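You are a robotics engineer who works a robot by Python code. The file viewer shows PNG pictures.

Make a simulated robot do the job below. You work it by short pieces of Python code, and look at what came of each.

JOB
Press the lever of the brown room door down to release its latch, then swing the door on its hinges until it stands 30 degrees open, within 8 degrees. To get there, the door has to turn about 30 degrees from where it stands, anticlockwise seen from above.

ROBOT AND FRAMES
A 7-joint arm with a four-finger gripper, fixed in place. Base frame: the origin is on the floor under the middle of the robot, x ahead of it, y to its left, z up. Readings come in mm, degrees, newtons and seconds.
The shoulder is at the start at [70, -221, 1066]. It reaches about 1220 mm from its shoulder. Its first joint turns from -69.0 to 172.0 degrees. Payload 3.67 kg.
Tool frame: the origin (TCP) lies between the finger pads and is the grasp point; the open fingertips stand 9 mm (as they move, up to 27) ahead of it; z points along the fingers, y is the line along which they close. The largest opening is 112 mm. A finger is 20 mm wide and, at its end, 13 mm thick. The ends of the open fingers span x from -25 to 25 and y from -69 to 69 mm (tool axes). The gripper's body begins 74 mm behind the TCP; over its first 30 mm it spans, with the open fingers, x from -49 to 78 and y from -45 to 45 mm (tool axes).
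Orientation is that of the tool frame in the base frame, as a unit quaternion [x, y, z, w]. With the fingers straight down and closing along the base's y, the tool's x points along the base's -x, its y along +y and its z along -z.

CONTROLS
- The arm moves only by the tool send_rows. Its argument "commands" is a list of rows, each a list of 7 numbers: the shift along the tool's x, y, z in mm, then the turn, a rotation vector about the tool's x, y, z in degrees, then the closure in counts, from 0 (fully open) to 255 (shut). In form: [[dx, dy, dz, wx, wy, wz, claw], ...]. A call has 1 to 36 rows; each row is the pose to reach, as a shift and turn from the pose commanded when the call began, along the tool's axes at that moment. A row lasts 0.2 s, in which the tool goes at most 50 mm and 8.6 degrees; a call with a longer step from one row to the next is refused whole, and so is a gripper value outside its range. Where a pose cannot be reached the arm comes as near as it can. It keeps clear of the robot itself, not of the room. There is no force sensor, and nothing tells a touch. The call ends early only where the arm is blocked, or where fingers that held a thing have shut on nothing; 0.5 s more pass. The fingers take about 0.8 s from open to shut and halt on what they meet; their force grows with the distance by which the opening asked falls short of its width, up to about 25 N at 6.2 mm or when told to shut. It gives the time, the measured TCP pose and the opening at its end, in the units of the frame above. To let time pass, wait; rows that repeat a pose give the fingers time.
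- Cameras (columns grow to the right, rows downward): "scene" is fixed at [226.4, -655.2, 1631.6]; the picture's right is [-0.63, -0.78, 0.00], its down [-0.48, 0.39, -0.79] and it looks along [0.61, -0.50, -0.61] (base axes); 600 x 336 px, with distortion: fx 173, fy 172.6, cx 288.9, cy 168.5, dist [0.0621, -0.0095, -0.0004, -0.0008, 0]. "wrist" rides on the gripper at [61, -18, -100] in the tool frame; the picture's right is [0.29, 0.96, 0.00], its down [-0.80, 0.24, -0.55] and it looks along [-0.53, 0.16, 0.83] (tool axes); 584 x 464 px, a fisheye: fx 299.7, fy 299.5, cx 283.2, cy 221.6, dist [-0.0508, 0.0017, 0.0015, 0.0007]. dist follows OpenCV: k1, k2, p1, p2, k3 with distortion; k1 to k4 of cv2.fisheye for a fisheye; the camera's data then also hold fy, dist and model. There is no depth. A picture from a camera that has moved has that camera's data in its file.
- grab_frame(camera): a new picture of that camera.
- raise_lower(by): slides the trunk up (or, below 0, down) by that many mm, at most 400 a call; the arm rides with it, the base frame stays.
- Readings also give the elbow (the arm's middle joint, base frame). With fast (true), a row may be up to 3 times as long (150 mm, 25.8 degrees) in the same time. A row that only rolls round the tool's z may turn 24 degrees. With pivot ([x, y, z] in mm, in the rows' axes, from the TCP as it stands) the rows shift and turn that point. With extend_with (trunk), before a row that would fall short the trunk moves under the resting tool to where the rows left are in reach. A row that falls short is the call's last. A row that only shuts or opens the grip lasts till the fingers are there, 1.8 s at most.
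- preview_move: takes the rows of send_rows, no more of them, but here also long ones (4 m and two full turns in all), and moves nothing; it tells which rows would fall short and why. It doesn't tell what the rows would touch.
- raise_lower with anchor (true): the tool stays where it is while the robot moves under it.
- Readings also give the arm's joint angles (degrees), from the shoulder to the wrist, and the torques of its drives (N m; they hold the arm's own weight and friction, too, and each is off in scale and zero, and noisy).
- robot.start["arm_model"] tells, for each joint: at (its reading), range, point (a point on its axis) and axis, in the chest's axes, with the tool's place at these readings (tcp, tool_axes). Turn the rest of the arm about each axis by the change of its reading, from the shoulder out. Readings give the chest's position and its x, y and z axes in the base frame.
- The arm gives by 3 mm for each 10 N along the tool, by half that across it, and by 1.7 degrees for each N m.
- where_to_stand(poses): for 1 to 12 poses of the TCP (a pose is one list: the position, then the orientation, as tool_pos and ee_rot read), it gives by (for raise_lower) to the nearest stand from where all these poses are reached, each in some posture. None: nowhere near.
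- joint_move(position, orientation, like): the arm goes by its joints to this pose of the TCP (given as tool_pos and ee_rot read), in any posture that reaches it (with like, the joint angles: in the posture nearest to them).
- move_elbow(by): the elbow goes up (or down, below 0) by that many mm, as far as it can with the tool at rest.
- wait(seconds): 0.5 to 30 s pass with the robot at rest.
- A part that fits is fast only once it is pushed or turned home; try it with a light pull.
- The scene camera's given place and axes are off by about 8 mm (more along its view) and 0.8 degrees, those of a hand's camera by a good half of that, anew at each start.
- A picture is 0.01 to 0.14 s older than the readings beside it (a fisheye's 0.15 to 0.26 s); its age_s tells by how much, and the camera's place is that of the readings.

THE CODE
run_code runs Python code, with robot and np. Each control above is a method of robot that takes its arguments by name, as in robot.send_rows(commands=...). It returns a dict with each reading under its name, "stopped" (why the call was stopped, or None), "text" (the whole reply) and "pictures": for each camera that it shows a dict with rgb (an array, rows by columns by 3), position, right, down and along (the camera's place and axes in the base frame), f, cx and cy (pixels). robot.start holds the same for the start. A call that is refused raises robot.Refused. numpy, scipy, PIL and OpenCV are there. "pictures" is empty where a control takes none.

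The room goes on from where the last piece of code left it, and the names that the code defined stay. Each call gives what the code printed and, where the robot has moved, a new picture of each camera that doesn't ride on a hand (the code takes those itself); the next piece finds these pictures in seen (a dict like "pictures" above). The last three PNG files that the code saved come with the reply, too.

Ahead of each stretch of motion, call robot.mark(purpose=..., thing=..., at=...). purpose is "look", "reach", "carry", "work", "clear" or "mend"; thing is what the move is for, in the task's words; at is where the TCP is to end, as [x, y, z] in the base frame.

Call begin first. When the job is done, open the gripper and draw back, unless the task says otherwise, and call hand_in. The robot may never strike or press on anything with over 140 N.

Request:
begin()

```text
The code runs in /workdir/runs/start0.
t: 0.0
tool_pos: [623.8, -388.5, 1214.6]
ee_rot: [0.0, 1.0, 0.0, 0.0]
gripper_width: 111.7
joint angles: [169.6, -3.0, -21.7, 102.1, 7.0, -69.5, -23.4]
joint torques: [24.01, -1.93, -4.33, -17.25, 0.58, -0.09, 0.4]
elbow: [199.2, -207.8, 1572.5]
trunk travel left (down, up): [-514.0, 326.0]
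chest position: [-0.8, 0.7, 1064.2]
chest axes: [[1.0, -0.0004, -0.0001], [0.0004, 1.0, 0.0003], [0.0001, -0.0003, 1.0]]
at 0 s; pictures: scene
```

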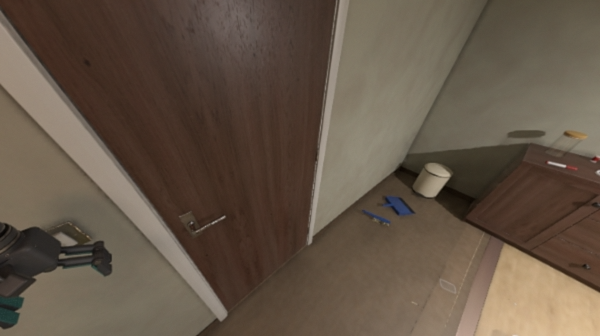

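```python
import cv2, json
from PIL import Image
print({k:v for k,v in robot.start.items() if k not in('pictures',)})
s=robot.grab_frame(camera='scene'); w=robot.grab_frame(camera='wrist')
S0=s['pictures']['scene']; W0=w['pictures']['wrist']
for p in (S0,W0): print({k:v for k,v in p.items() if k!='rgb'})
Image.fromarray(S0['rgb']).resize((1800,1008),Image.BICUBIC).save('s.png')
Image.fromarray(W0['rgb']).resize((1168,928),Image.BICUBIC).save('w.png')
```

```text
{'stopped': None, 'text': 't: 0.0\ntool_pos: [623.8, -388.5, 1214.6]\nee_rot: [0.0, 1.0, 0.0, 0.0]\ngripper_width: 111.7\njoint angles: [169.6, -3.0, -21.7, 102.1, 7.0, -69.5, -23.4]\njoint torques: [24.01, -1.93, -4.33, -17.25, 0.58, -0.09, 0.4]\nelbow: [199.2, -207.8, 1572.5]\ntrunk travel left (down, up): [-514.0, 326.0]\nchest position: [-0.8, 0.7, 1064.2]\nchest axes: [[1.0, -0.0004, -0.0001], [0.0004, 1.0, 0.0003], [0.0001, -0.0003, 1.0]]', 't': 0.0, 'tool_pos': [623.8, -388.5, 1214.6], 'ee_rot': [0.0, 1.0, 0.0, 0.0], 'gripper_width': 111.7, 'joint angles': [169.6, -3.0, -21.7, 102.1, 7.0, -69.5, -23.4], 'joint torques': [24.01, -1.93, -4.33, -17.25, 0.58, -0.09, 0.4], 'elbow': [199.2, -207.8, 1572.5], 'trunk travel left (down, up)': [-514.0, 326.0], 'chest position': [-0.8, 0.7, 1064.2], 'chest axes': [[1.0, -0.0004, -0.0001], [0.0004, 1.0, 0.0003], [0.0001, -0.0003, 1.0]], 'arm_model': {'at': [169.6, -3.0, -21.67, 102.07, 7.02, -69.46, -23.36], 'range': [[-66.0, 170.0], [-23.0, 147.0], [-147.0, 147.0], [2.0, 144.0], [-164.0, 164.0], [-115.0, 115.0], [-172.0, 172.0]], 'point': [[69.9, -135.8, 0.1], [69.9, -221.1, 0.2], [98.0, -212.9, 153.4], [197.1, -207.3, 505.5], [342.6, -265.3, 485.6], [623.2, -386.6, 371.2], [623.2, -386.6, 316.2]], 'axis': [[0.0, -1.0, 0.0003], [0.9836, -0.0001, -0.1805], [0.1802, 0.0526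, 0.9822], [0.3545, 0.928, -0.1147], [0.8596, -0.3717, -0.3506], [-0.3968, -0.9179, 0.0003], [0.0001, -0.0004, -1.0]], 'slides': [False, False, False, False, False, False, False], 'tcp': [623.2, -386.7, 149.7], 'tool_axes': [[-1.0, 0.0004, -0.0001], [0.0004, 1.0, -0.0004], [0.0001, -0.0004, -1.0]]}}
{'position': array([ 226.4, -655.2, 1631.6]), 'right': array([-0.6295, -0.777 ,  0.    ]), 'down': array([-0.4758,  0.3855, -0.7906]), 'along': array([ 0.6143, -0.4977, -0.6123]), 'f': 173.0, 'cx': 288.9, 'cy': 168.5, 'fy': 172.6, 'dist': array([ 0.0621, -0.0095, -0.0004, -0.0008,  0.    ]), 'model': 'radial', 'age_s': 0.097}
{'position': array([ 564.4, -406.1, 1314.7]), 'right': array([-0.2892,  0.9572,  0.0017]), 'down': array([0.7977, 0.24  , 0.5532]), 'along': array([ 0.5292,  0.1614, -0.833 ]), 'f': 299.7, 'cx': 283.2, 'cy': 221.6, 'fy': 299.5, 'dist': array([-0.0508,  0.0017,  0.0015,  0.0007]), 'model': 'fisheye', 'age_s': 0.183}
at 0 s; pictures: s.png, w.png
```

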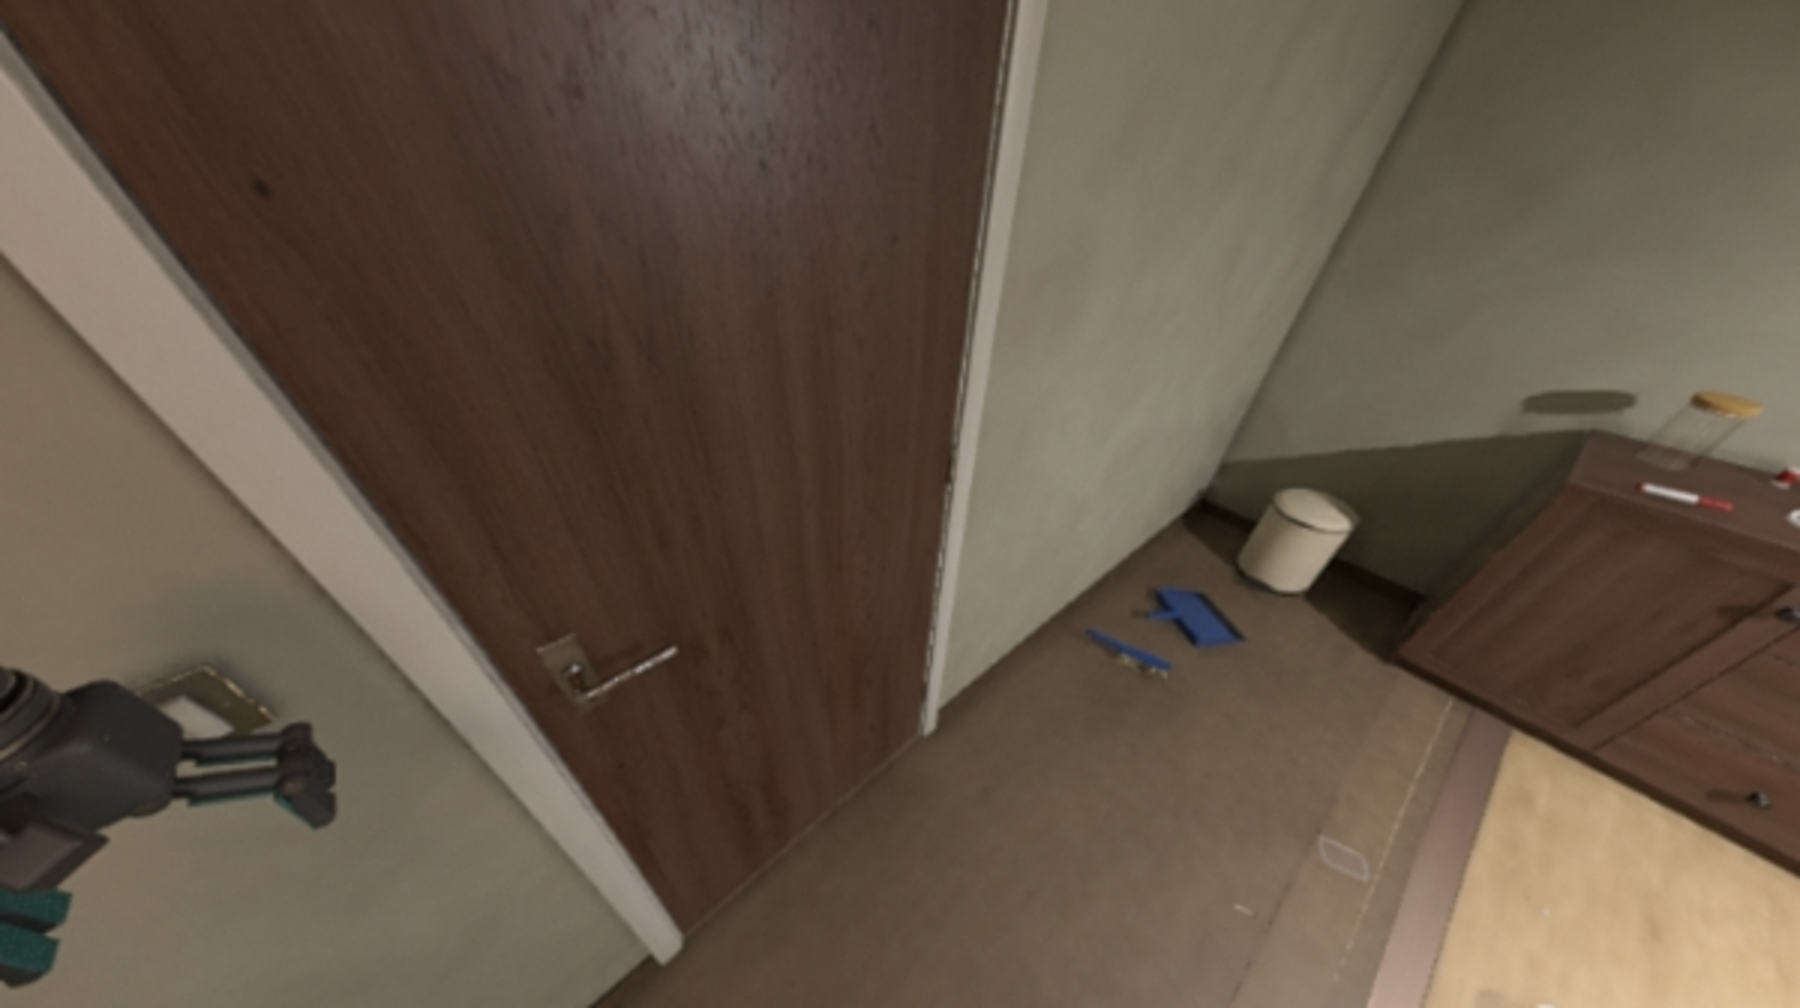

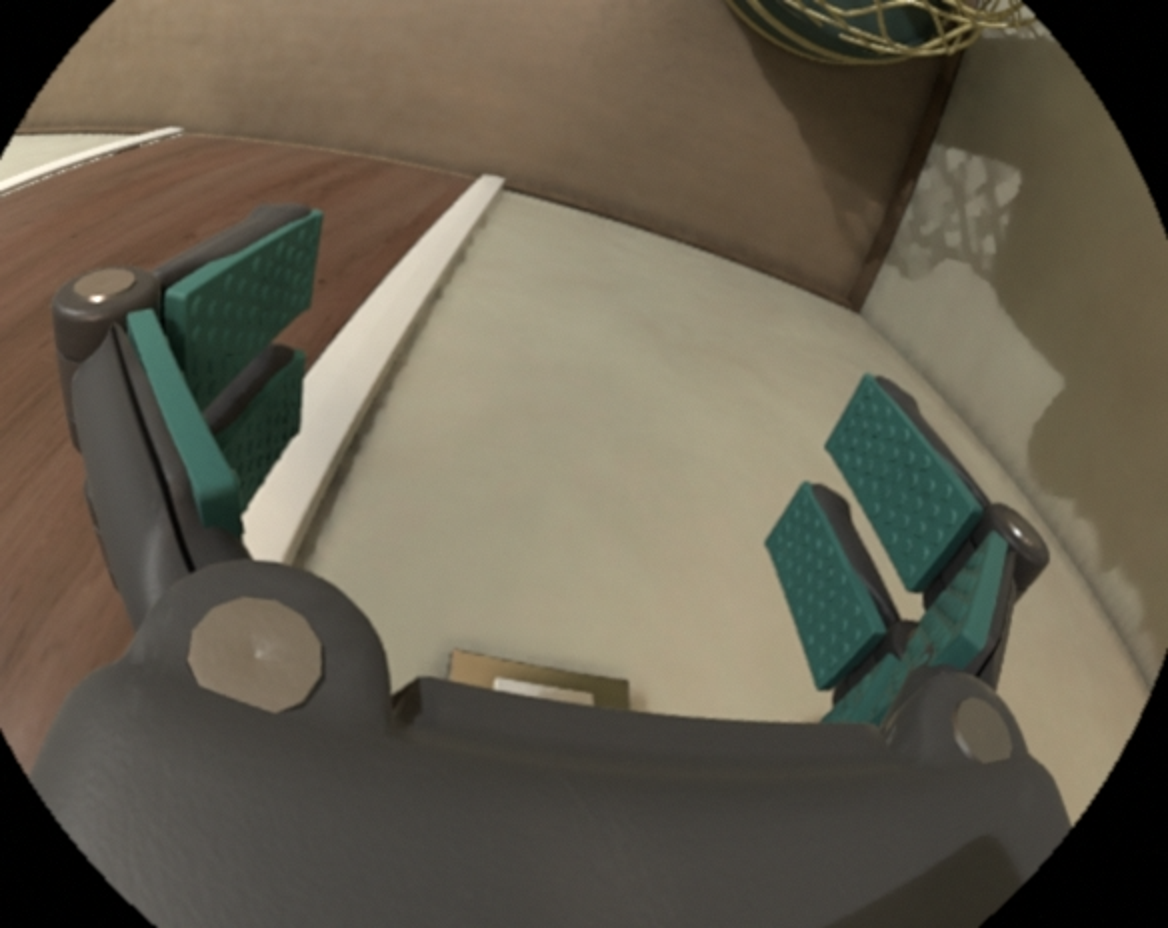

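```python
from scipy.spatial.transform import Rotation as R, Slerp
np.set_printoptions(precision=2,suppress=True,linewidth=160)
def Kof(p): return np.array([[p['f'],0,p['cx']],[0,p['fy'],p['cy']],[0,0,1.]])
def ray(p,u,v):
    pt=np.array([[[u,v]]],float)
    if p['model']=='fisheye': n=cv2.fisheye.undistortPoints(pt,Kof(p),np.array(p['dist'],float))[0,0]
    else: n=cv2.undistortPointsIter(pt,Kof(p),np.array(p['dist'],float),None,None,(3,100,1e-9))[0,0]
    d=n[0]*np.array(p['right'])+n[1]*np.array(p['down'])+np.array(p['along'])
    return np.array(p['position'],float),d/np.linalg.norm(d)
def proj(p,X):
    X=np.atleast_2d(X)-p['position']; c=np.stack([X@p['right'],X@p['down'],X@p['along']],1)
    if p['model']=='fisheye': return cv2.fisheye.projectPoints(c[None].astype(float),np.zeros(3),np.zeros(3),Kof(p),np.array(p['dist'],float))[0][0]
    return cv2.projectPoints(c,np.zeros(3),np.zeros(3),Kof(p),np.array(p['dist'],float))[0][:,0]
def onplane(p,u,v,n=(0,0,1),c=0):
    o,d=ray(p,u,v); n=np.array(n,float); return o+d*(c-o@n)/(d@n)
def tri(rs):
    A=sum(np.eye(3)-np.outer(d,d) for o,d in rs); b=sum((np.eye(3)-np.outer(d,d))@o for o,d in rs)
    X=np.linalg.solve(A,b); return X,[round(float(np.linalg.norm(np.cross(X-o,d))),1) for o,d in rs]
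def crop(p,x0,y0,x1,y1,k,name,g=1.0):
    a=p['rgb'][y0:y1,x0:x1]; a=(255*(a/255.)**g).astype(np.uint8)
    Image.fromarray(a).resize(((x1-x0)*k,(y1-y0)*k),Image.BICUBIC).save(name)
sp=lambda x,y,k=3:((x+.5)/k-.5,(y+.5)/k-.5)
for n,q in dict(doorL=(686,932),doorR=(920,734),frameL=(665,965),frameL2=(683,945),frameR=(927,736),wall=(595,1005),corner=(1200,505)).items():
    print(n,onplane(S0,*sp(*q)))
for n,q in dict(frameL=(503,178),frameL2=(483,175),frameR=(182,129),doorR=(185,135),doorL=(478,178),corner=(850,305)).items():
    print('w',n,onplane(W0,*sp(*q,2)))
crop(S0,165,195,245,255,14,'a.png',0.7)
crop(S0,190,200,340,336,8,'b.png',0.7)
crop(S0,280,0,380,260,5,'c.png',0.7)
```

```text
doorL [ 819.8 -565.7    0. ]
doorR [  814.95 -1351.26     0.  ]
frameL [ 794.15 -504.6     0.  ]
frameL2 [ 801.31 -550.65    0.  ]
frameR [  795.93 -1364.33     0.  ]
wall [ 829.7  -361.66    0.  ]
corner [  817.3  -3291.15     0.  ]
w frameL [ 776.33 -484.58    0.  ]
w frameL2 [ 780.47 -528.95    0.  ]
w frameR [  778.35 -1334.31     0.  ]
w doorR [  793.8  -1321.05     0.  ]
w doorL [ 789.86 -537.88    0.  ]
w corner [791.13 411.25   0.  ]
at 0 s; pictures: a.png, b.png, c.png
```

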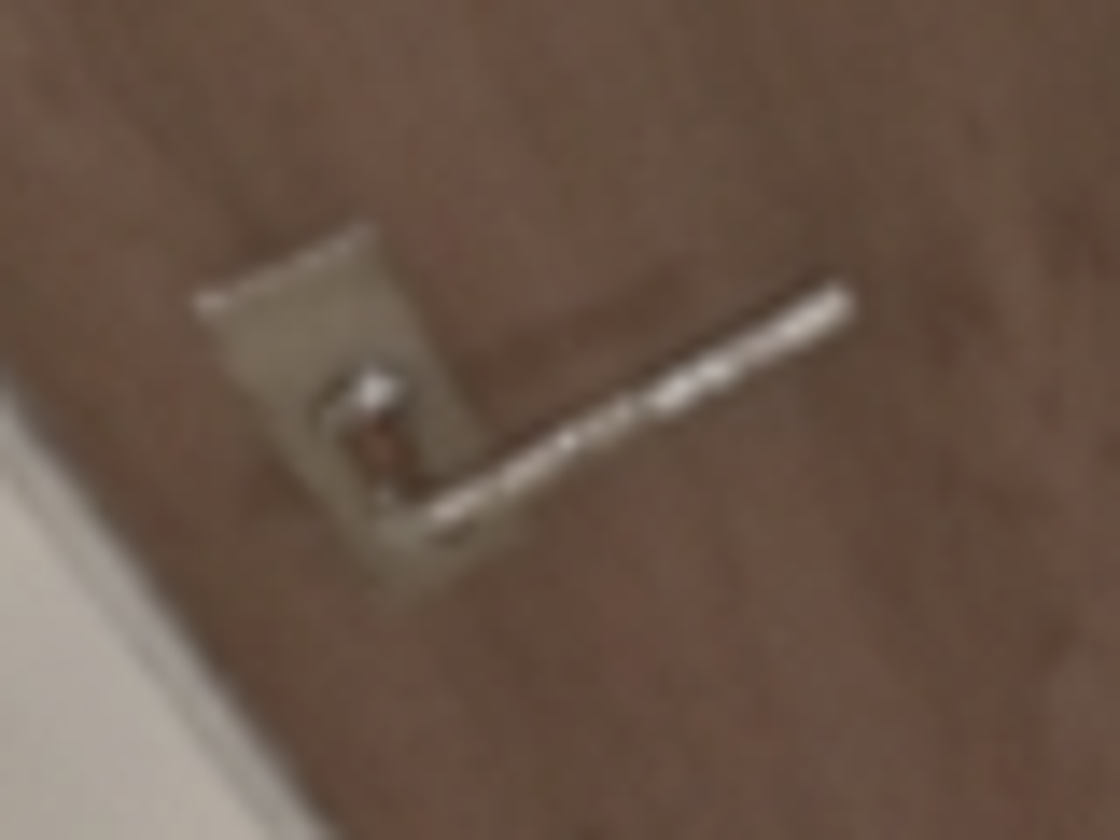

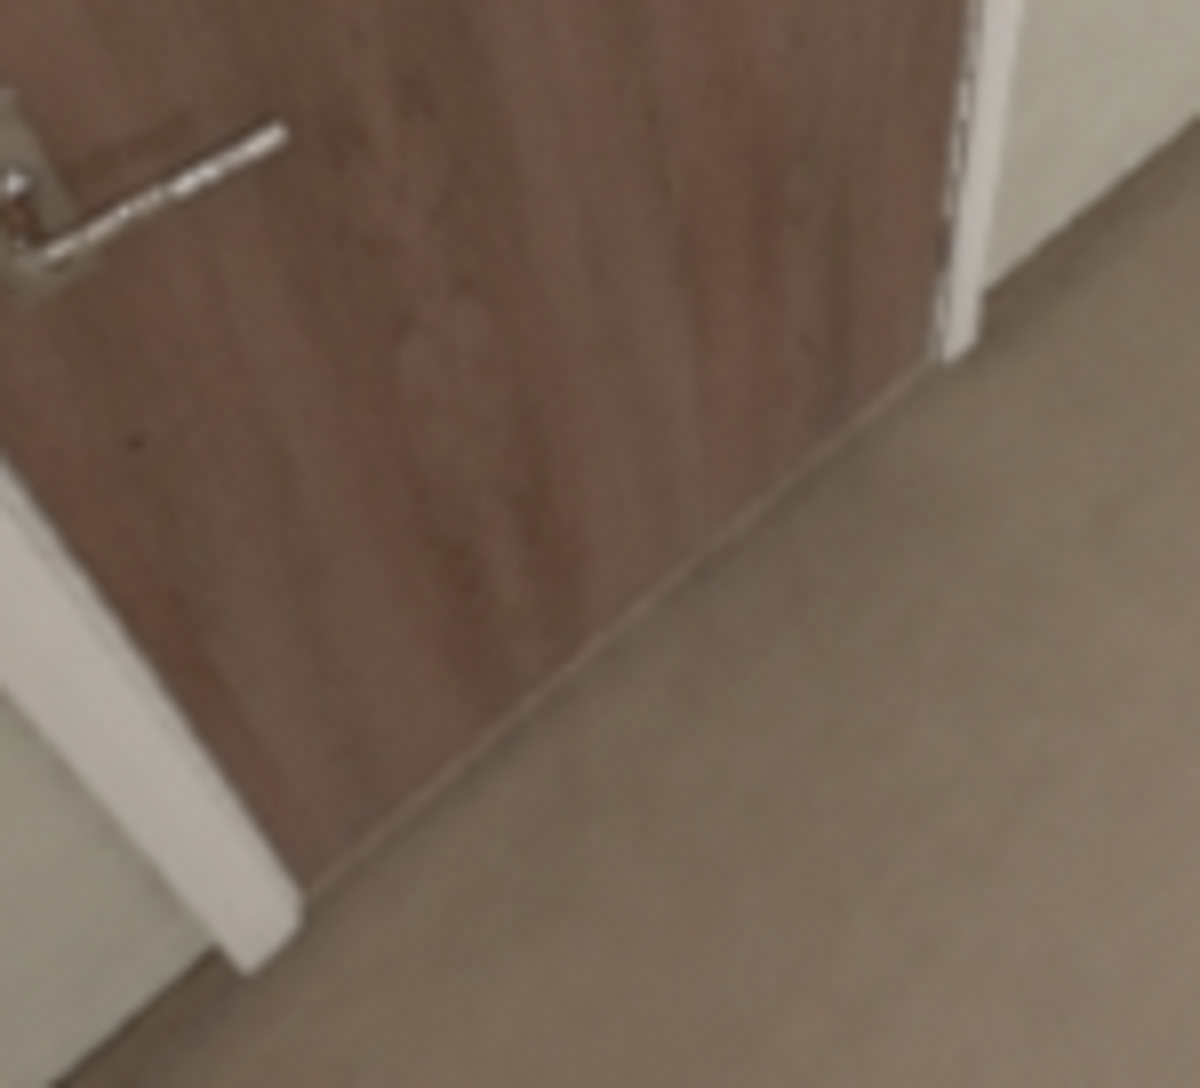

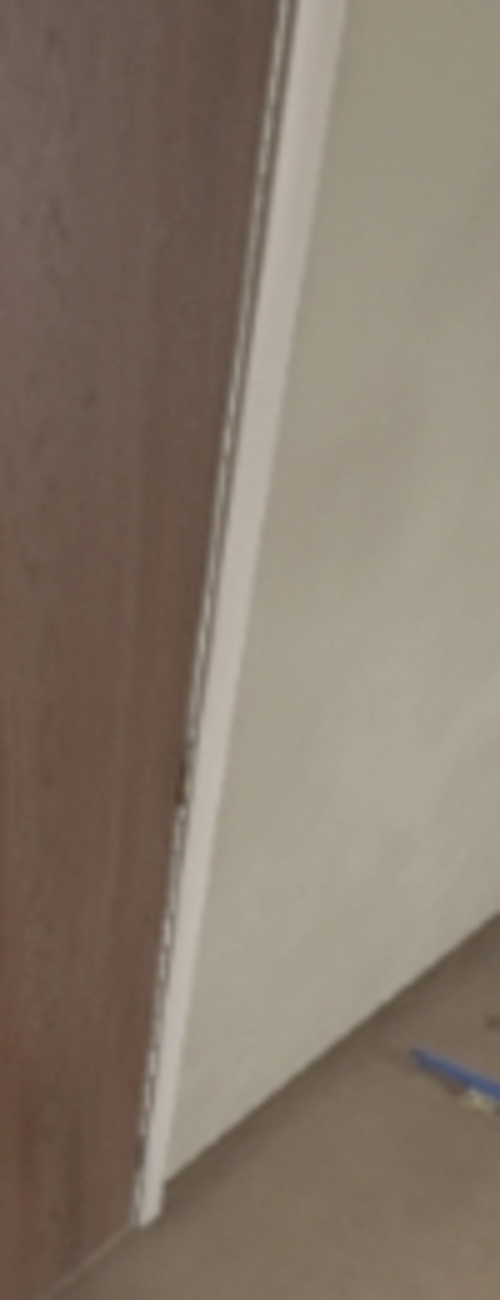

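```python
cp=lambda x,y,x0,y0,k:((x+.5)/k-.5+x0,(y+.5)/k-.5+y0)
for X in (790,800,815):
  print(X)
  for n,q,dx in [('plTL',(197,300),6),('plTR',(372,228),6),('plBL',(400,605),6),('plBR',(530,520),6),('neck',(365,400),8),('elbow',(415,520),55),('tip',(848,295),55)]:
    print('  ',n,onplane(S0,*cp(*q,165,195,14),n=(1,0,0),c=X-dx))
# light switch corners
print(tri([ray(S0,*sp(207,664)),ray(W0,*sp(452,651,2))]))
print(tri([ray(S0,*sp(280,722)),ray(W0,*sp(452,651,2))]))
print(onplane(W0,*sp(452,651,2),n=(1,0,0),c=795),onplane(W0,*sp(628,680,2),n=(1,0,0),c=795))
print(onplane(S0,*sp(207,664),n=(1,0,0),c=795),onplane(S0,*sp(280,722),n=(1,0,0),c=795))
crop(S0,0,200,130,336,8,'a.png',0.7)
```

```text
790
   plTL [ 784.   -599.54 1107.82]
   plTR [ 784.   -639.16 1104.24]
   plBL [ 784.   -602.86  962.21]
   plBR [ 784.   -640.1   967.22]
   neck [ 782.   -619.62 1048.51]
   elbow [ 735.   -619.33 1048.42]
   tip [ 735.   -734.13 1044.56]
800
   plTL [ 794.   -598.55 1098.43]
   plTR [ 794.   -638.88 1094.78]
   plBL [ 794.   -601.92  950.21]
   plBR [ 794.   -639.83  955.31]
   neck [ 792.   -618.98 1038.02]
   elbow [ 745.   -618.62 1036.95]
   tip [ 745.   -735.68 1033.02]
815
   plTL [ 809.   -597.05 1084.34]
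   plTR [ 809.   -638.44 1080.59]
   plBL [ 809.   -600.52  932.2 ]
   plBR [ 809.   -639.42  937.44]
   neck [ 807.   -618.02 1022.27]
   elbow [ 760.   -617.56 1019.75]
   tip [ 760.   -738.01 1015.71]
(array([ 794.93, -395.78, 1197.12]), [38.2, 38.2])
(array([ 835.64, -389.52, 1120.46]), [0.6, 0.6])
[ 795.   -391.88 1150.2 ] [ 795.   -304.65 1149.01]
[ 795.   -407.95 1243.26] [ 795.   -407.26 1153.82]
at 0 s; pictures: a.png
```

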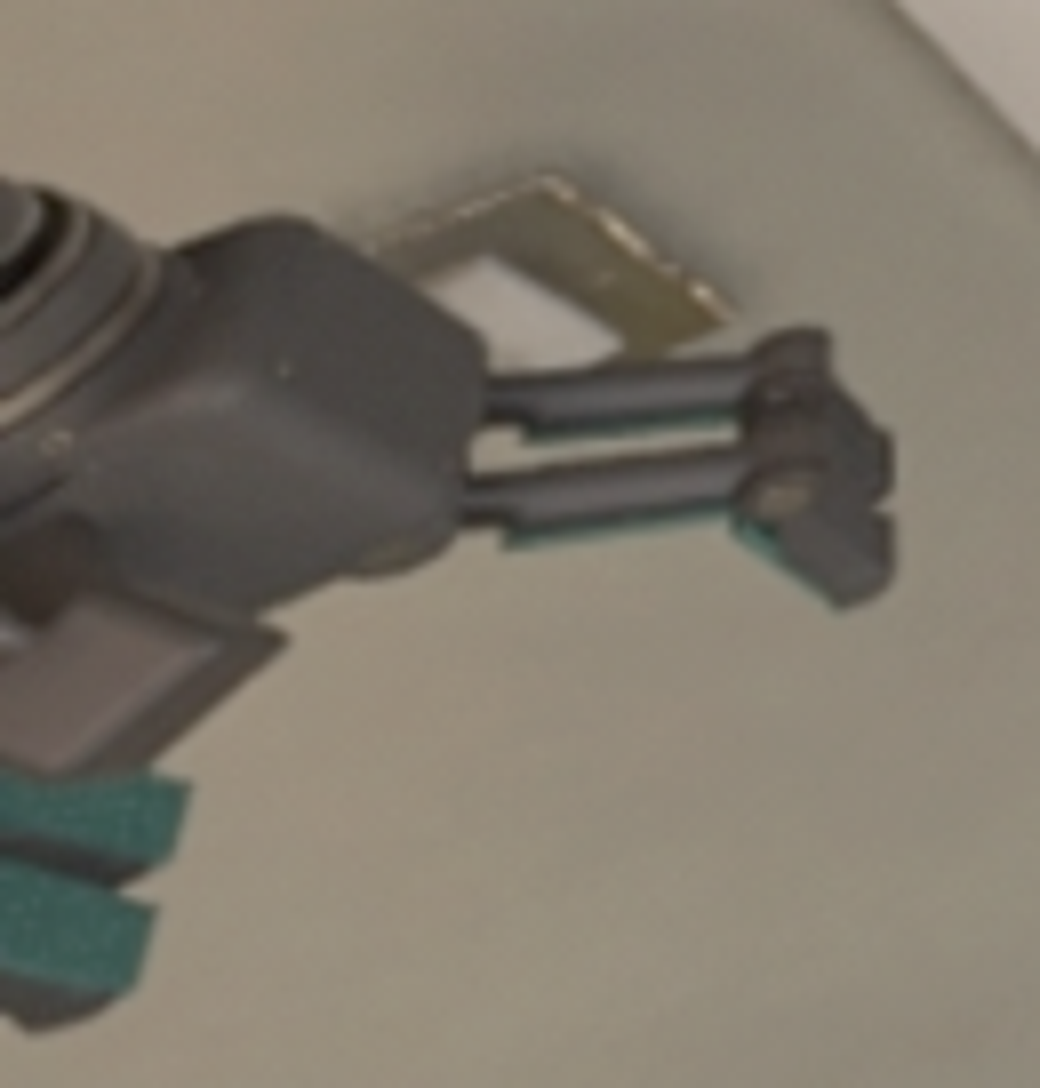

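```python
AM=robot.start['arm_model']
def fk(q,chest=np.array([-0.8,0.7,1064.2])):
    T=np.eye(4); pts=[]
    for i in range(7):
        a=np.array(AM['axis'][i]); p=np.array(AM['point'][i]); pts.append(T[:3,:3]@p+T[:3,3]+chest)
        r=R.from_rotvec(a*np.radians(q[i]-AM['at'][i])).as_matrix(); M=np.eye(4); M[:3,:3]=r; M[:3,3]=p-r@p; T=T@M
    return T[:3,:3]@np.array(AM['tcp'])+T[:3,3]+chest, R.from_matrix(T[:3,:3]@np.array(AM['tool_axes']).T), np.array(pts)
cur=[np.array(robot.start['tool_pos']),R.from_quat(robot.start['ee_rot'])]
def rows(poses,base=None):
    p0,r0=base or cur
    return [[*map(float,r0.inv().apply(p-p0)),*map(float,(r0.inv()*r).as_rotvec(degrees=True)),int(round(g))] for p,r,g in poses]
RA=R.from_matrix(np.array([[0,-1,0],[0,0,-1],[1,0,0]]).T)
RB=R.from_matrix(np.array([[0,1,0],[0,0,1],[1,0,0]]).T)
piv=np.array([745,-612,1035.]); H=np.array([795,-1340,0.]); G=np.array([745,-692,1035.])
def pose(al,th,R0,G=None,back=0):
    G=globals()['G'] if G is None else G
    a=R.from_euler('x',al,degrees=True); d=R.from_euler('z',th,degrees=True)
    return d.apply(a.apply(G-piv)+piv-np.array([back,0,0])-H)+H, d*a*R0
for R0 in (RA,RB):
    P=[(*pose(0,0,R0,back=130),0),(*pose(0,0,R0),0),(*pose(40,0,R0),0),(*pose(40,5,R0),0),(*pose(0,12,R0),0),(*pose(0,20,R0),0),(*pose(0,30,R0),0),(*pose(0,30,R0,back=90),0)]
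    print(robot.preview_move(commands=rows(P))['text'])
    print(robot.where_to_stand(poses=[[*map(float,p),*map(float,r.as_quat())] for p,r,g in P])['text'])
```

```text
would fall short: row 1, 2, 3, 4, 5, 6, 7, 8 (row 1: the arm would meet the robot's body; short by 158.0 mm and 53.0 degrees; another posture of the arm reaches the last pose; with extend_with the robot looks for a place from which the rows are in reach)
by: 0.0
every row is in reach
by: 0.0
at 0 s; pictures: scene
```

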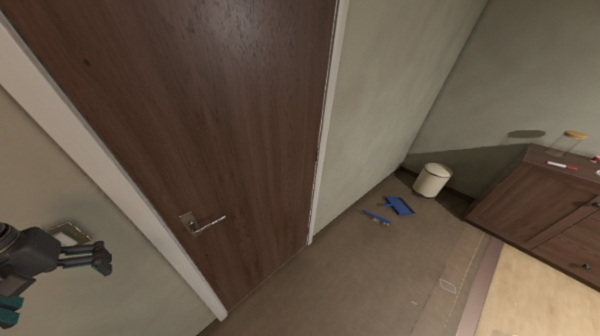

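```python
lo,hi=np.array(AM['range']).T
def ik(q,p,r,chest=np.array([-0.8,0.7,1064.2])):
    q=np.array(q,float)
    for it in range(30):
        p0,r0,_=fk(q,chest); e=np.r_[p-p0,300*(r*r0.inv()).as_rotvec()]
        if np.linalg.norm(e)<0.05:break
        J=np.zeros((6,7))
        for i in range(7):
            d=q.copy(); d[i]+=.01; p1,r1,_=fk(d,chest); J[:,i]=np.r_[p1-p0,300*(r1*r0.inv()).as_rotvec()]/.01
        q=np.clip(q+J.T@np.linalg.solve(J@J.T+0.05*np.eye(6),e),lo,hi)
    return q,np.linalg.norm(e)
def interp(a,b,n,ease=False):
    sl=Slerp([0,1],R.concatenate([a[1],b[1]])); out=[]
    for i in range(1,n+1):
        t=i/n
        if ease: t=0.5*t+0.5*(3*t*t-2*t**3)
        out.append((a[0]+(b[0]-a[0])*t,sl(t),a[2]+(b[2]-a[2])*t))
    return out
for R0 in (RA,RB):
    P=[(*pose(0,0,R0,back=130),0),(*pose(0,0,R0),0),(*pose(40,0,R0),0),(*pose(40,5,R0),0),(*pose(0,12,R0),0),(*pose(0,20,R0),0),(*pose(0,30,R0),0),(*pose(0,30,R0,back=90),0)]
    q=np.array(AM['at']); a=(*cur,0)
    for b in P:
        for x in interp(a,b,15): q,e=ik(q,x[0],x[1])
        pts=fk(q)[2]; print(q,round(e,1),pts[3],pts[5]); a=b
    print()
print(robot.preview_move(commands=rows(P)))
```

```text
[164.62  35.54 -47.53 118.78 -61.23  68.46 -74.64] 0.0 [ 200.81 -544.54 1450.78] [ 393.5  -691.97 1034.99]
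[154.56  36.53 -33.37 106.82 -54.44  60.83 -73.28] 0.0 [ 270.9 -546.  1417.9] [ 523.5  -692.   1034.98]
[157.1   48.03 -26.74 108.17 -55.47  54.77 -46.19] 0.0 [ 229.6  -617.99 1360.82] [ 523.5  -673.27  983.58]
[163.3   48.34 -35.78 110.99 -66.59  58.02 -40.34] 0.0 [ 192.12 -623.04 1371.72] [ 466.42 -699.44  983.57]
[166.88  40.85 -49.6  110.17 -79.95  69.38 -64.88] 0.0 [ 177.19 -581.53 1424.4 ] [ 394.7  -762.6  1034.99]
[170.    41.91 -60.32 107.11 -93.52  80.36 -58.87] 0.0 [ 150.3  -591.31 1421.52] [ 318.24 -823.93 1034.97]
[ 170.     45.27  -70.87   97.56 -105.63   96.89  -53.95] 0.0 [ 140.04 -614.04 1398.63] [ 235.87 -914.56 1034.97]
[ 170.     47.52  -79.69   92.46 -106.9   106.08  -53.59] 0.0 [ 131.79 -628.08 1383.09] [ 157.92 -959.56 1034.98]

[170.    39.49 -46.86 118.78 116.89 -62.92 -77.84] 0.0 [ 160.32 -571.63 1438.59] [ 393.5 -692.  1035. ]
[158.68  41.6  -31.03 106.82 123.53 -55.5  -77.6 ] 0.0 [ 235.01 -579.68 1403.66] [ 523.5  -692.   1035.02]
[161.34  53.55 -25.09 108.17 123.11 -49.28 -50.84] 0.0 [ 195.24 -647.82 1334.78] [ 523.5  -673.3   983.58]
[168.66  53.08 -35.44 110.99 111.24 -52.21 -43.25] 0.0 [ 156.29 -648.8  1348.25] [ 466.42 -699.47  983.57]
[170.    42.84 -49.3  110.17  98.22 -66.12 -65.45] 0.0 [ 155.38 -594.24 1417.24] [ 394.71 -762.61 1034.99]
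[170.    41.91 -60.32 107.12  86.49 -80.35 -58.88] 0.0 [ 150.31 -591.29 1421.54] [ 318.25 -823.95 1034.99]
[170.    45.27 -70.87  97.57  74.37 -96.88 -53.96] 0.0 [ 140.05 -614.03 1398.64] [ 235.88 -914.57 1034.99]
[ 170.     47.52  -79.68   92.47   73.1  -106.07  -53.6 ] 0.0 [ 131.79 -628.07 1383.1 ] [ 157.93 -959.57 1035.  ]

{'stopped': None, 'text': 'every row is in reach', 'every row is in reach': '', 'pictures': {}}
at 0 s; pictures: scene
```

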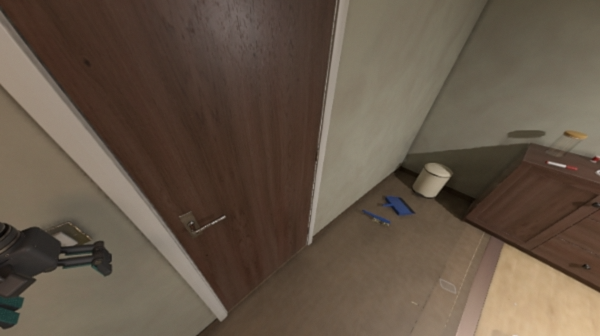

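```python
log=[]
def go(P,**k):
    global cur
    r=robot.send_rows(commands=rows(P),**k); print(r['text']); log.append(r)
    if r['stopped']: print('STOPPED',r['stopped']); cur=[np.array(r['tool_pos']),R.from_quat(r['ee_rot'])]
    else: cur=[P[-1][0].copy(),P[-1][1]]
    print('err',np.array(r['tool_pos'])-P[-1][0],(R.from_quat(r['ee_rot'])*P[-1][1].inv()).as_rotvec(degrees=True))
    return r
def wrist(name='w.png'):
    W=robot.grab_frame(camera='wrist')['pictures']['wrist']
    Image.fromarray(W['rgb']).resize((1168,928),Image.BICUBIC).save(name); return W
T1=np.array([610,-650,1085.])
P=interp((*cur,0),(T1,RB,0),18,ease=True)
pv=robot.preview_move(commands=rows(P))['text']; print(pv)
if 'every row' in pv:
    robot.mark(purpose='reach',thing='lever of the brown room door',at=T1.tolist())
    go(P); W1=wrist()
```

```text
every row is in reach
t: 4.7
tool_pos: [609.8, -649.5, 1086.1]
ee_rot: [0.5, 0.499, 0.499, 0.501]
gripper_width: 111.7
joint angles: [154.9, 18.4, -51.8, 124.3, 126.7, -81.4, -63.8]
joint torques: [23.09, -19.59, -4.17, -10.25, 1.37, -1.33, 0.34]
elbow: [297.3, -413.3, 1496.0]
joints allow a turn about the tool's z of: [240.0, -150.0]
trunk travel left (down, up): [-514.0, 326.0]
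chest position: [-0.8, 0.5, 1064.4]
chest axes: [[1.0, 0.0, -0.0001], [0.0, 1.0, 0.0005], [0.0001, -0.0005, 1.0]]
err [-0.2  0.5  1.1] [-0.06 -0.06 -0.17]
at 5 s; pictures: scene, w.png
```

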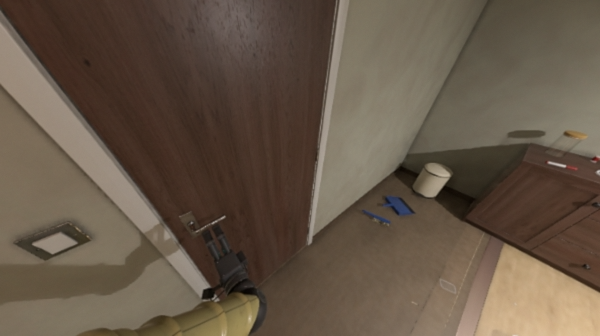

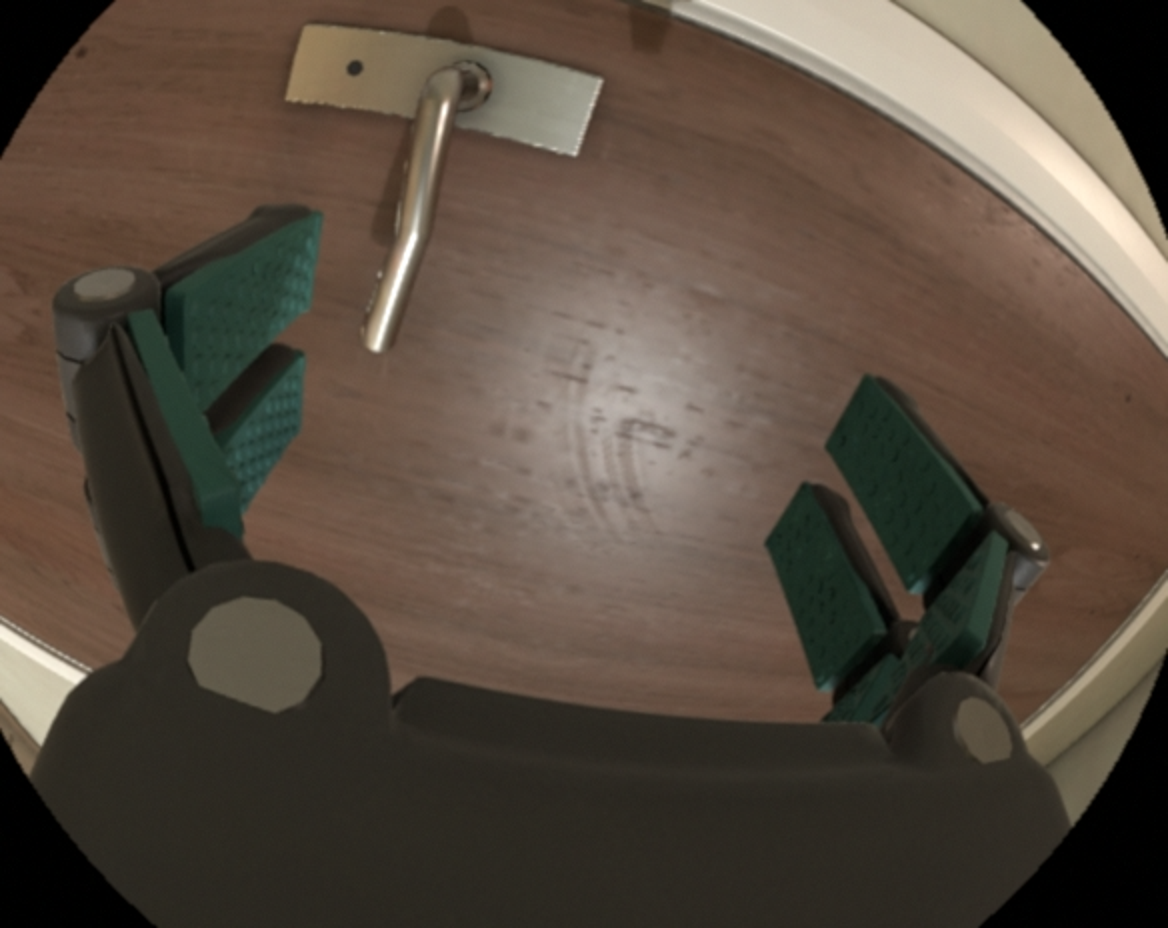

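```python
S1=seen['scene']
sf=dict(plTL=(197,300),plTR=(372,228),plBL=(400,605),plBR=(530,520),neck=(365,400),elbow=(415,520),tip=(848,295))
w1=dict(plTL=(603,78),plTR=(577,155),plBL=(304,25),plBR=(286,100),neck=(468,85),elbow=(444,85),tip=(375,347),key=(355,68),bend=(414,238))
for n in sf: print(n,tri([ray(S0,*cp(*sf[n],165,195,14)),ray(W1,*sp(*w1[n],2))]))
for n in w1: print(n,onplane(W1,*sp(*w1[n],2),n=(1,0,0),c=745 if n in('elbow','tip','bend') else 795))
crop(W1,130,0,340,190,6,'a.png',0.8)
crop(S1,165,195,275,315,9,'b.png',0.7)
print(proj(S1,[[619,-650+25,1086+62],[619,-650-25,1086+62]]))
```

```text
plTL (array([ 811.99, -585.95, 1081.6 ]), [10.8, 10.8])
plTR (array([ 810.93, -628.07, 1080.92]), [10.5, 10.5])
plBL (array([ 818.88, -587.37,  920.93]), [12.2, 12.2])
plBR (array([ 832.45, -629.74,  913.03]), [9.4, 9.4])
neck (array([ 810.92, -606.9 , 1019.65]), [11.0, 11.0])
elbow (array([ 763.64, -607.17, 1017.26]), [10.2, 10.2])
tip (array([ 770.17, -734.2 , 1009.51]), [6.1, 6.1])
plTL [ 795.   -575.98 1081.39]
plTR [ 795.   -616.12 1081.41]
plBL [ 795.   -576.27  933.04]
plBR [ 795.   -616.83  933.24]
neck [ 795.   -595.64 1023.29]
elbow [ 745.   -596.41 1022.12]
tip [ 745.   -714.13 1017.61]
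key [ 795.   -596.38  966.67]
bend [ 745.   -661.   1025.62]
[[196.94 238.67]
 [214.26 228.82]]
at 5 s; pictures: a.png, b.png
```

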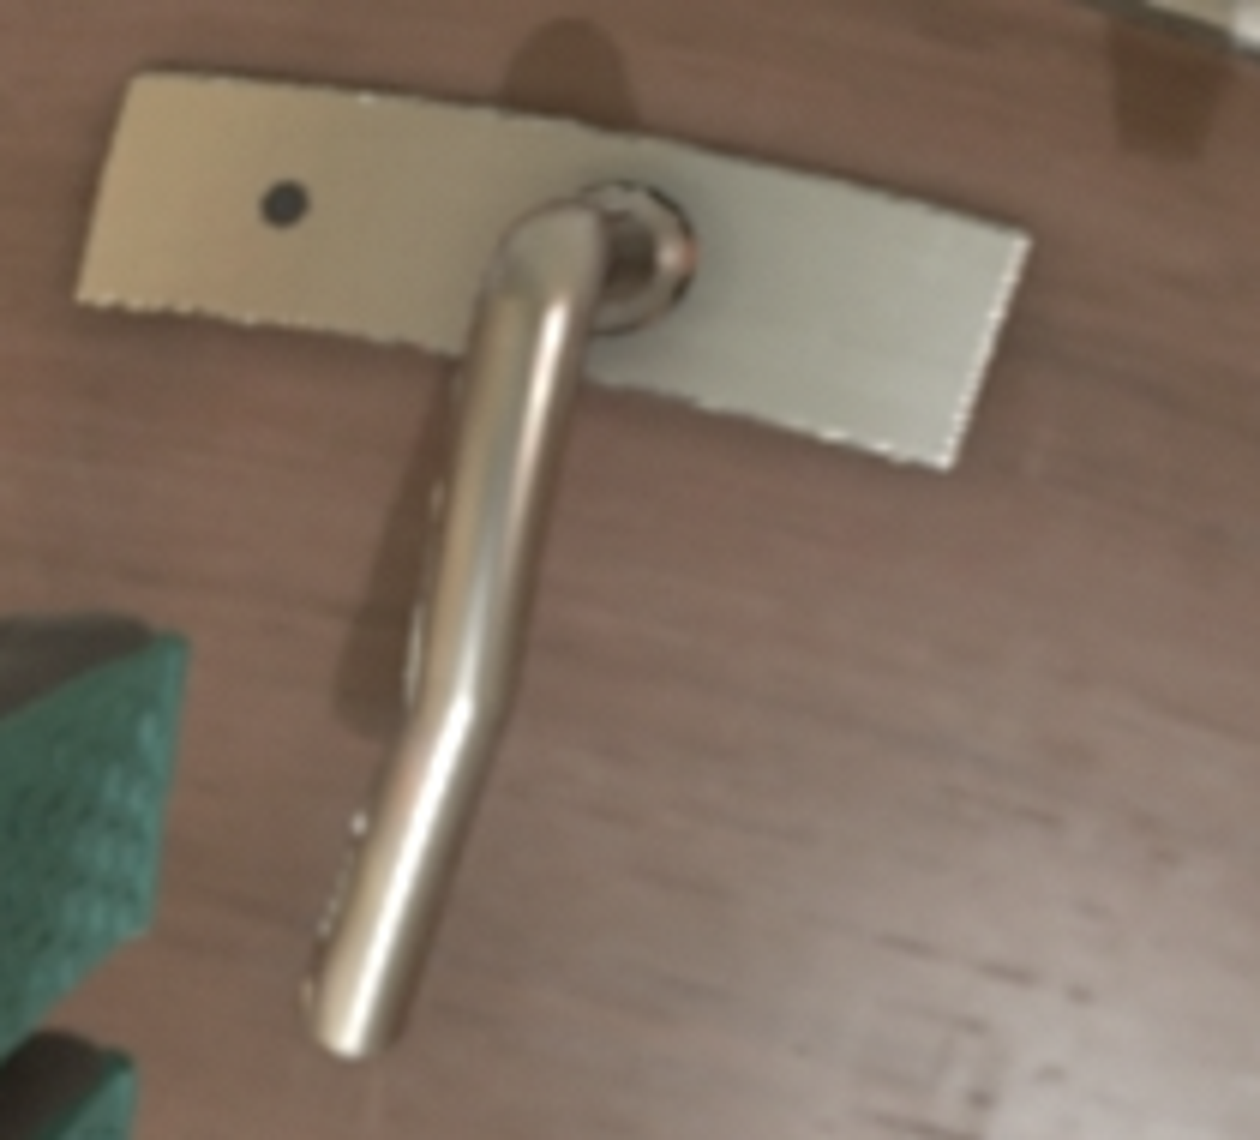

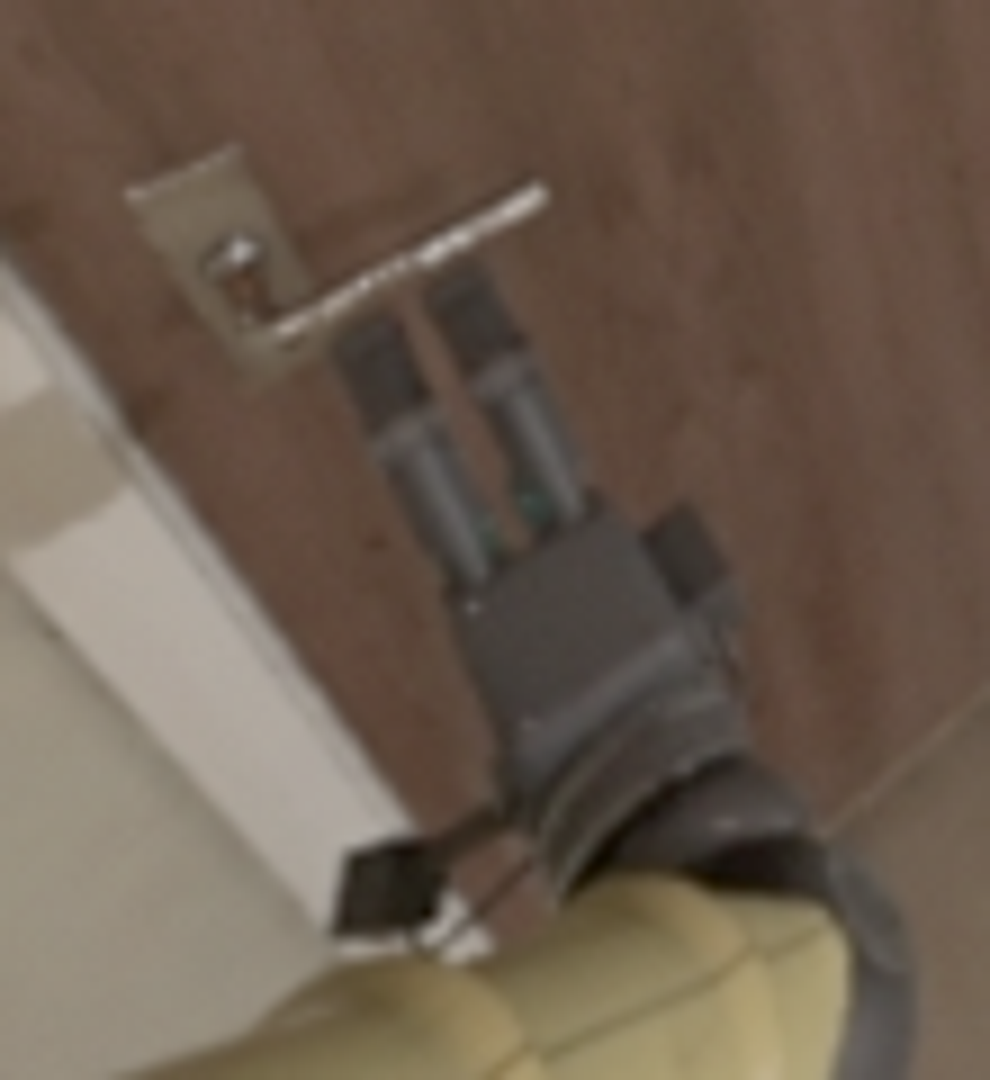

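```python
T2=np.array([680,-672,1028.])
robot.mark(purpose='reach',thing='lever of the brown room door',at=T2.tolist())
go(interp((*cur,0),(T2,RB,90),5,ease=True)); W2=wrist()
crop(W2,130,0,400,290,4,'a.png',0.8)
```

```text
t: 6.3
tool_pos: [680.7, -670.2, 1028.6]
ee_rot: [0.499, 0.5, 0.502, 0.499]
gripper_width: 72.6
joint angles: [146.8, 23.3, -44.6, 115.8, 131.1, -79.7, -65.4]
joint torques: [27.96, -19.91, -4.69, -10.74, 1.36, -1.54, 0.42]
elbow: [345.7, -452.2, 1439.5]
joints allow a turn about the tool's z of: [250.0, -150.0]
trunk travel left (down, up): [-514.0, 326.0]
chest position: [-0.8, 0.5, 1064.2]
chest axes: [[1.0, 0.0, -0.0001], [0.0, 1.0, 0.0005], [0.0001, -0.0005, 1.0]]
err [0.7 1.8 0.6] [ 0.11 -0.11  0.23]
at 6 s; pictures: scene, w.png, a.png
```

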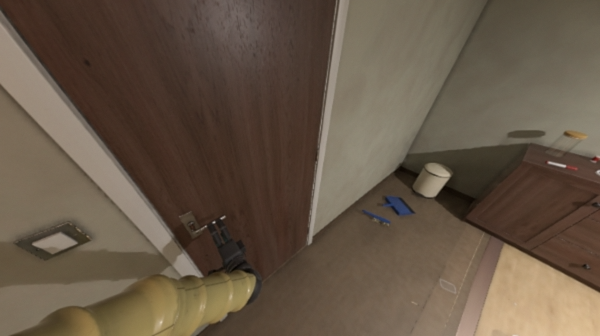

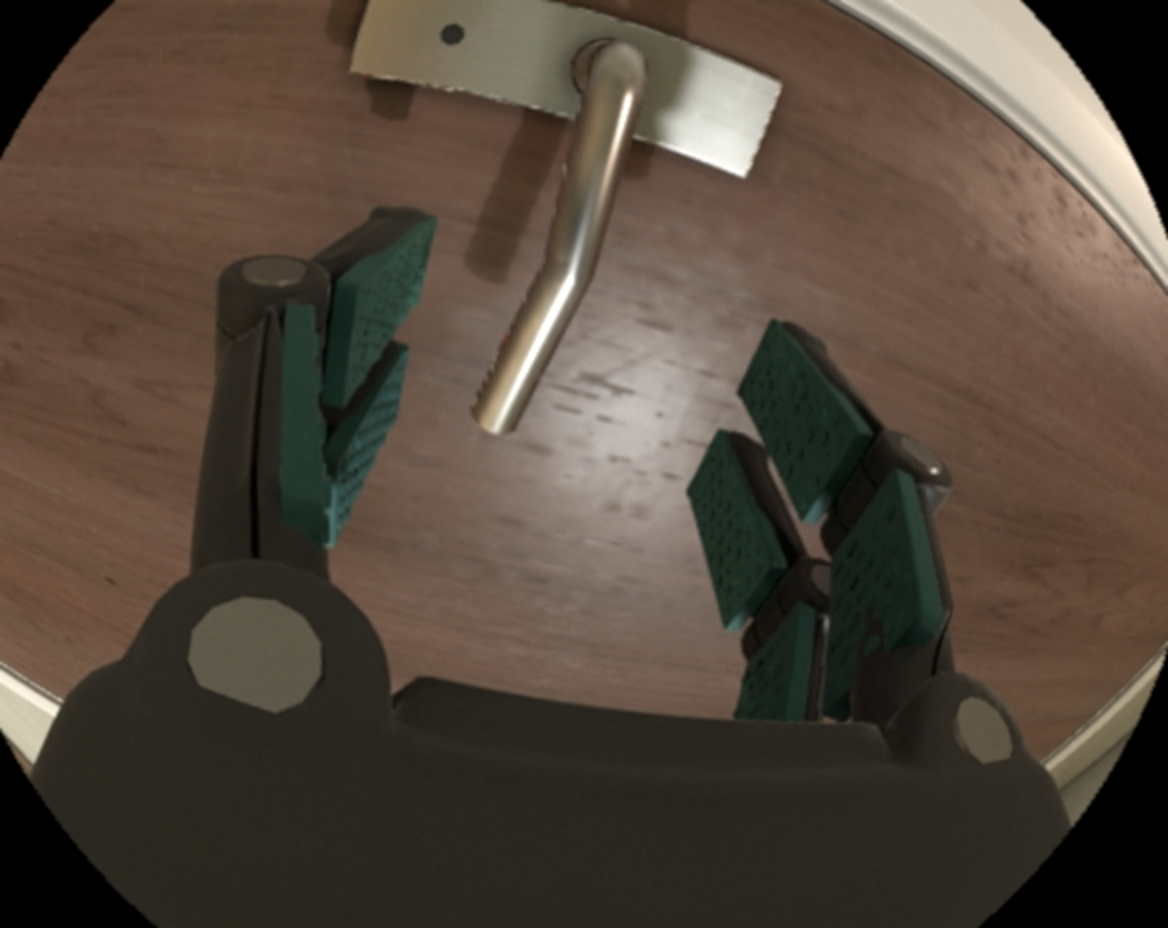

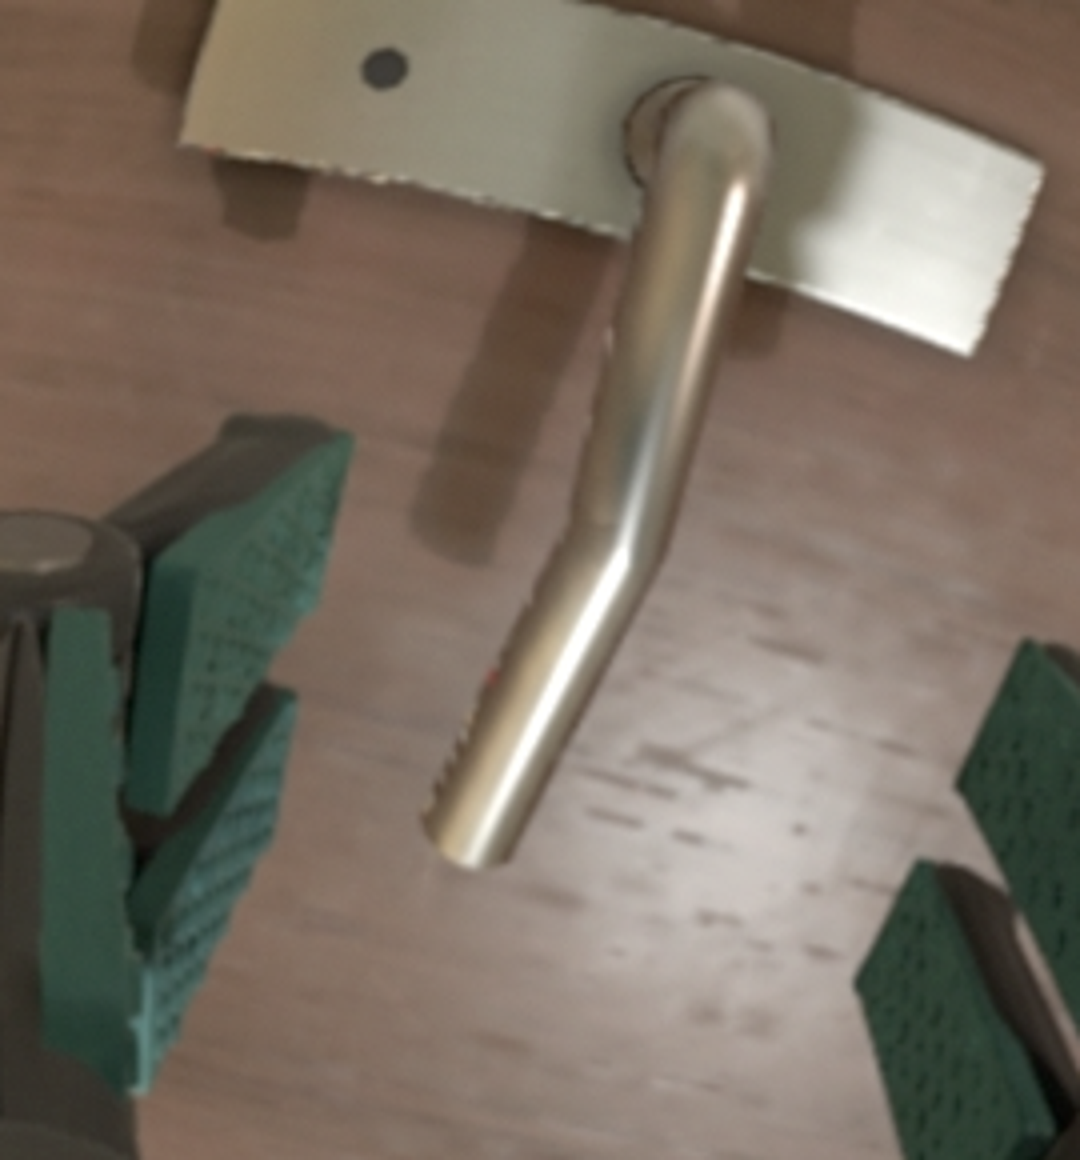

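```python
S2=seen['scene']
f1=dict(plTL=(1031,238),plTR=(950,470),plBR=(76,302),key=(285,203),elbow=(550,252),bend=(463,712),tip=(355,1025))
f2=dict(plTL=(1044,167),plTR=(971,356),plBR=(180,143),key=(385,68),elbow=(718,135),bend=(615,550),tip=(467,838))
for n in f1: print(n,tri([ray(W1,*cp(*f1[n],130,0,6)),ray(W2,*cp(*f2[n],130,0,4))]))
print(onplane(W1,*cp(622,257,130,0,6),n=(1,0,0),c=790))
for a,b in [((650,200),(760,222)),((610,350),(715,375)),((570,525),(662,565)),((500,660),(592,700)),((422,815),(512,860))]:
    A=onplane(W2,*cp(*a,130,0,4),n=(1,0,0),c=745);B=onplane(W2,*cp(*b,130,0,4),n=(1,0,0),c=745); print((A+B)/2,np.linalg.norm(A-B))
# door edges
for W,q in [(W1,(700,25)),(W1,(1000,208)),(W1,(40,637)),(W2,(900,45)),(W2,(1100,225)),(W2,(30,680))]:
    print(onplane(W,*sp(*q,2),n=(1,0,0),c=798))
```

```text
plTL (array([ 796.74, -576.28, 1081.75]), [0.1, 0.1])
plTR (array([ 797.03, -617.04, 1081.4 ]), [0.0, 0.0])
plBR (array([ 791.92, -616.29,  933.82]), [0.6, 0.6])
key (array([ 796.45, -595.99,  965.82]), [0.1, 0.1])
elbow (array([ 747.08, -596.69, 1021.46]), [0.7, 0.7])
bend (array([ 742.95, -659.35, 1025.92]), [0.6, 0.6])
tip (array([ 749.1 , -713.88, 1017.42]), [0.7, 0.7])
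[ 790.   -595.78 1023.67]
[ 745.   -608.53 1023.25] 14.811755583476579
[ 745.   -631.04 1024.32] 14.619016115510508
[ 745.   -658.58 1026.04] 14.366857561074125
[ 745.   -681.84 1022.14] 15.104788781613163
[ 745.   -711.99 1017.1 ] 16.447712557755484
[ 798.   -533.32 1115.35]
[ 798.   -540.73 1318.36]
[  798.   -1296.89   514.48]
[ 798.   -534.8  1122.62]
[ 798.   -540.98 1275.79]
[  798.   -1314.1    477.24]
at 6 s; pictures: none, as the robot has not moved
```

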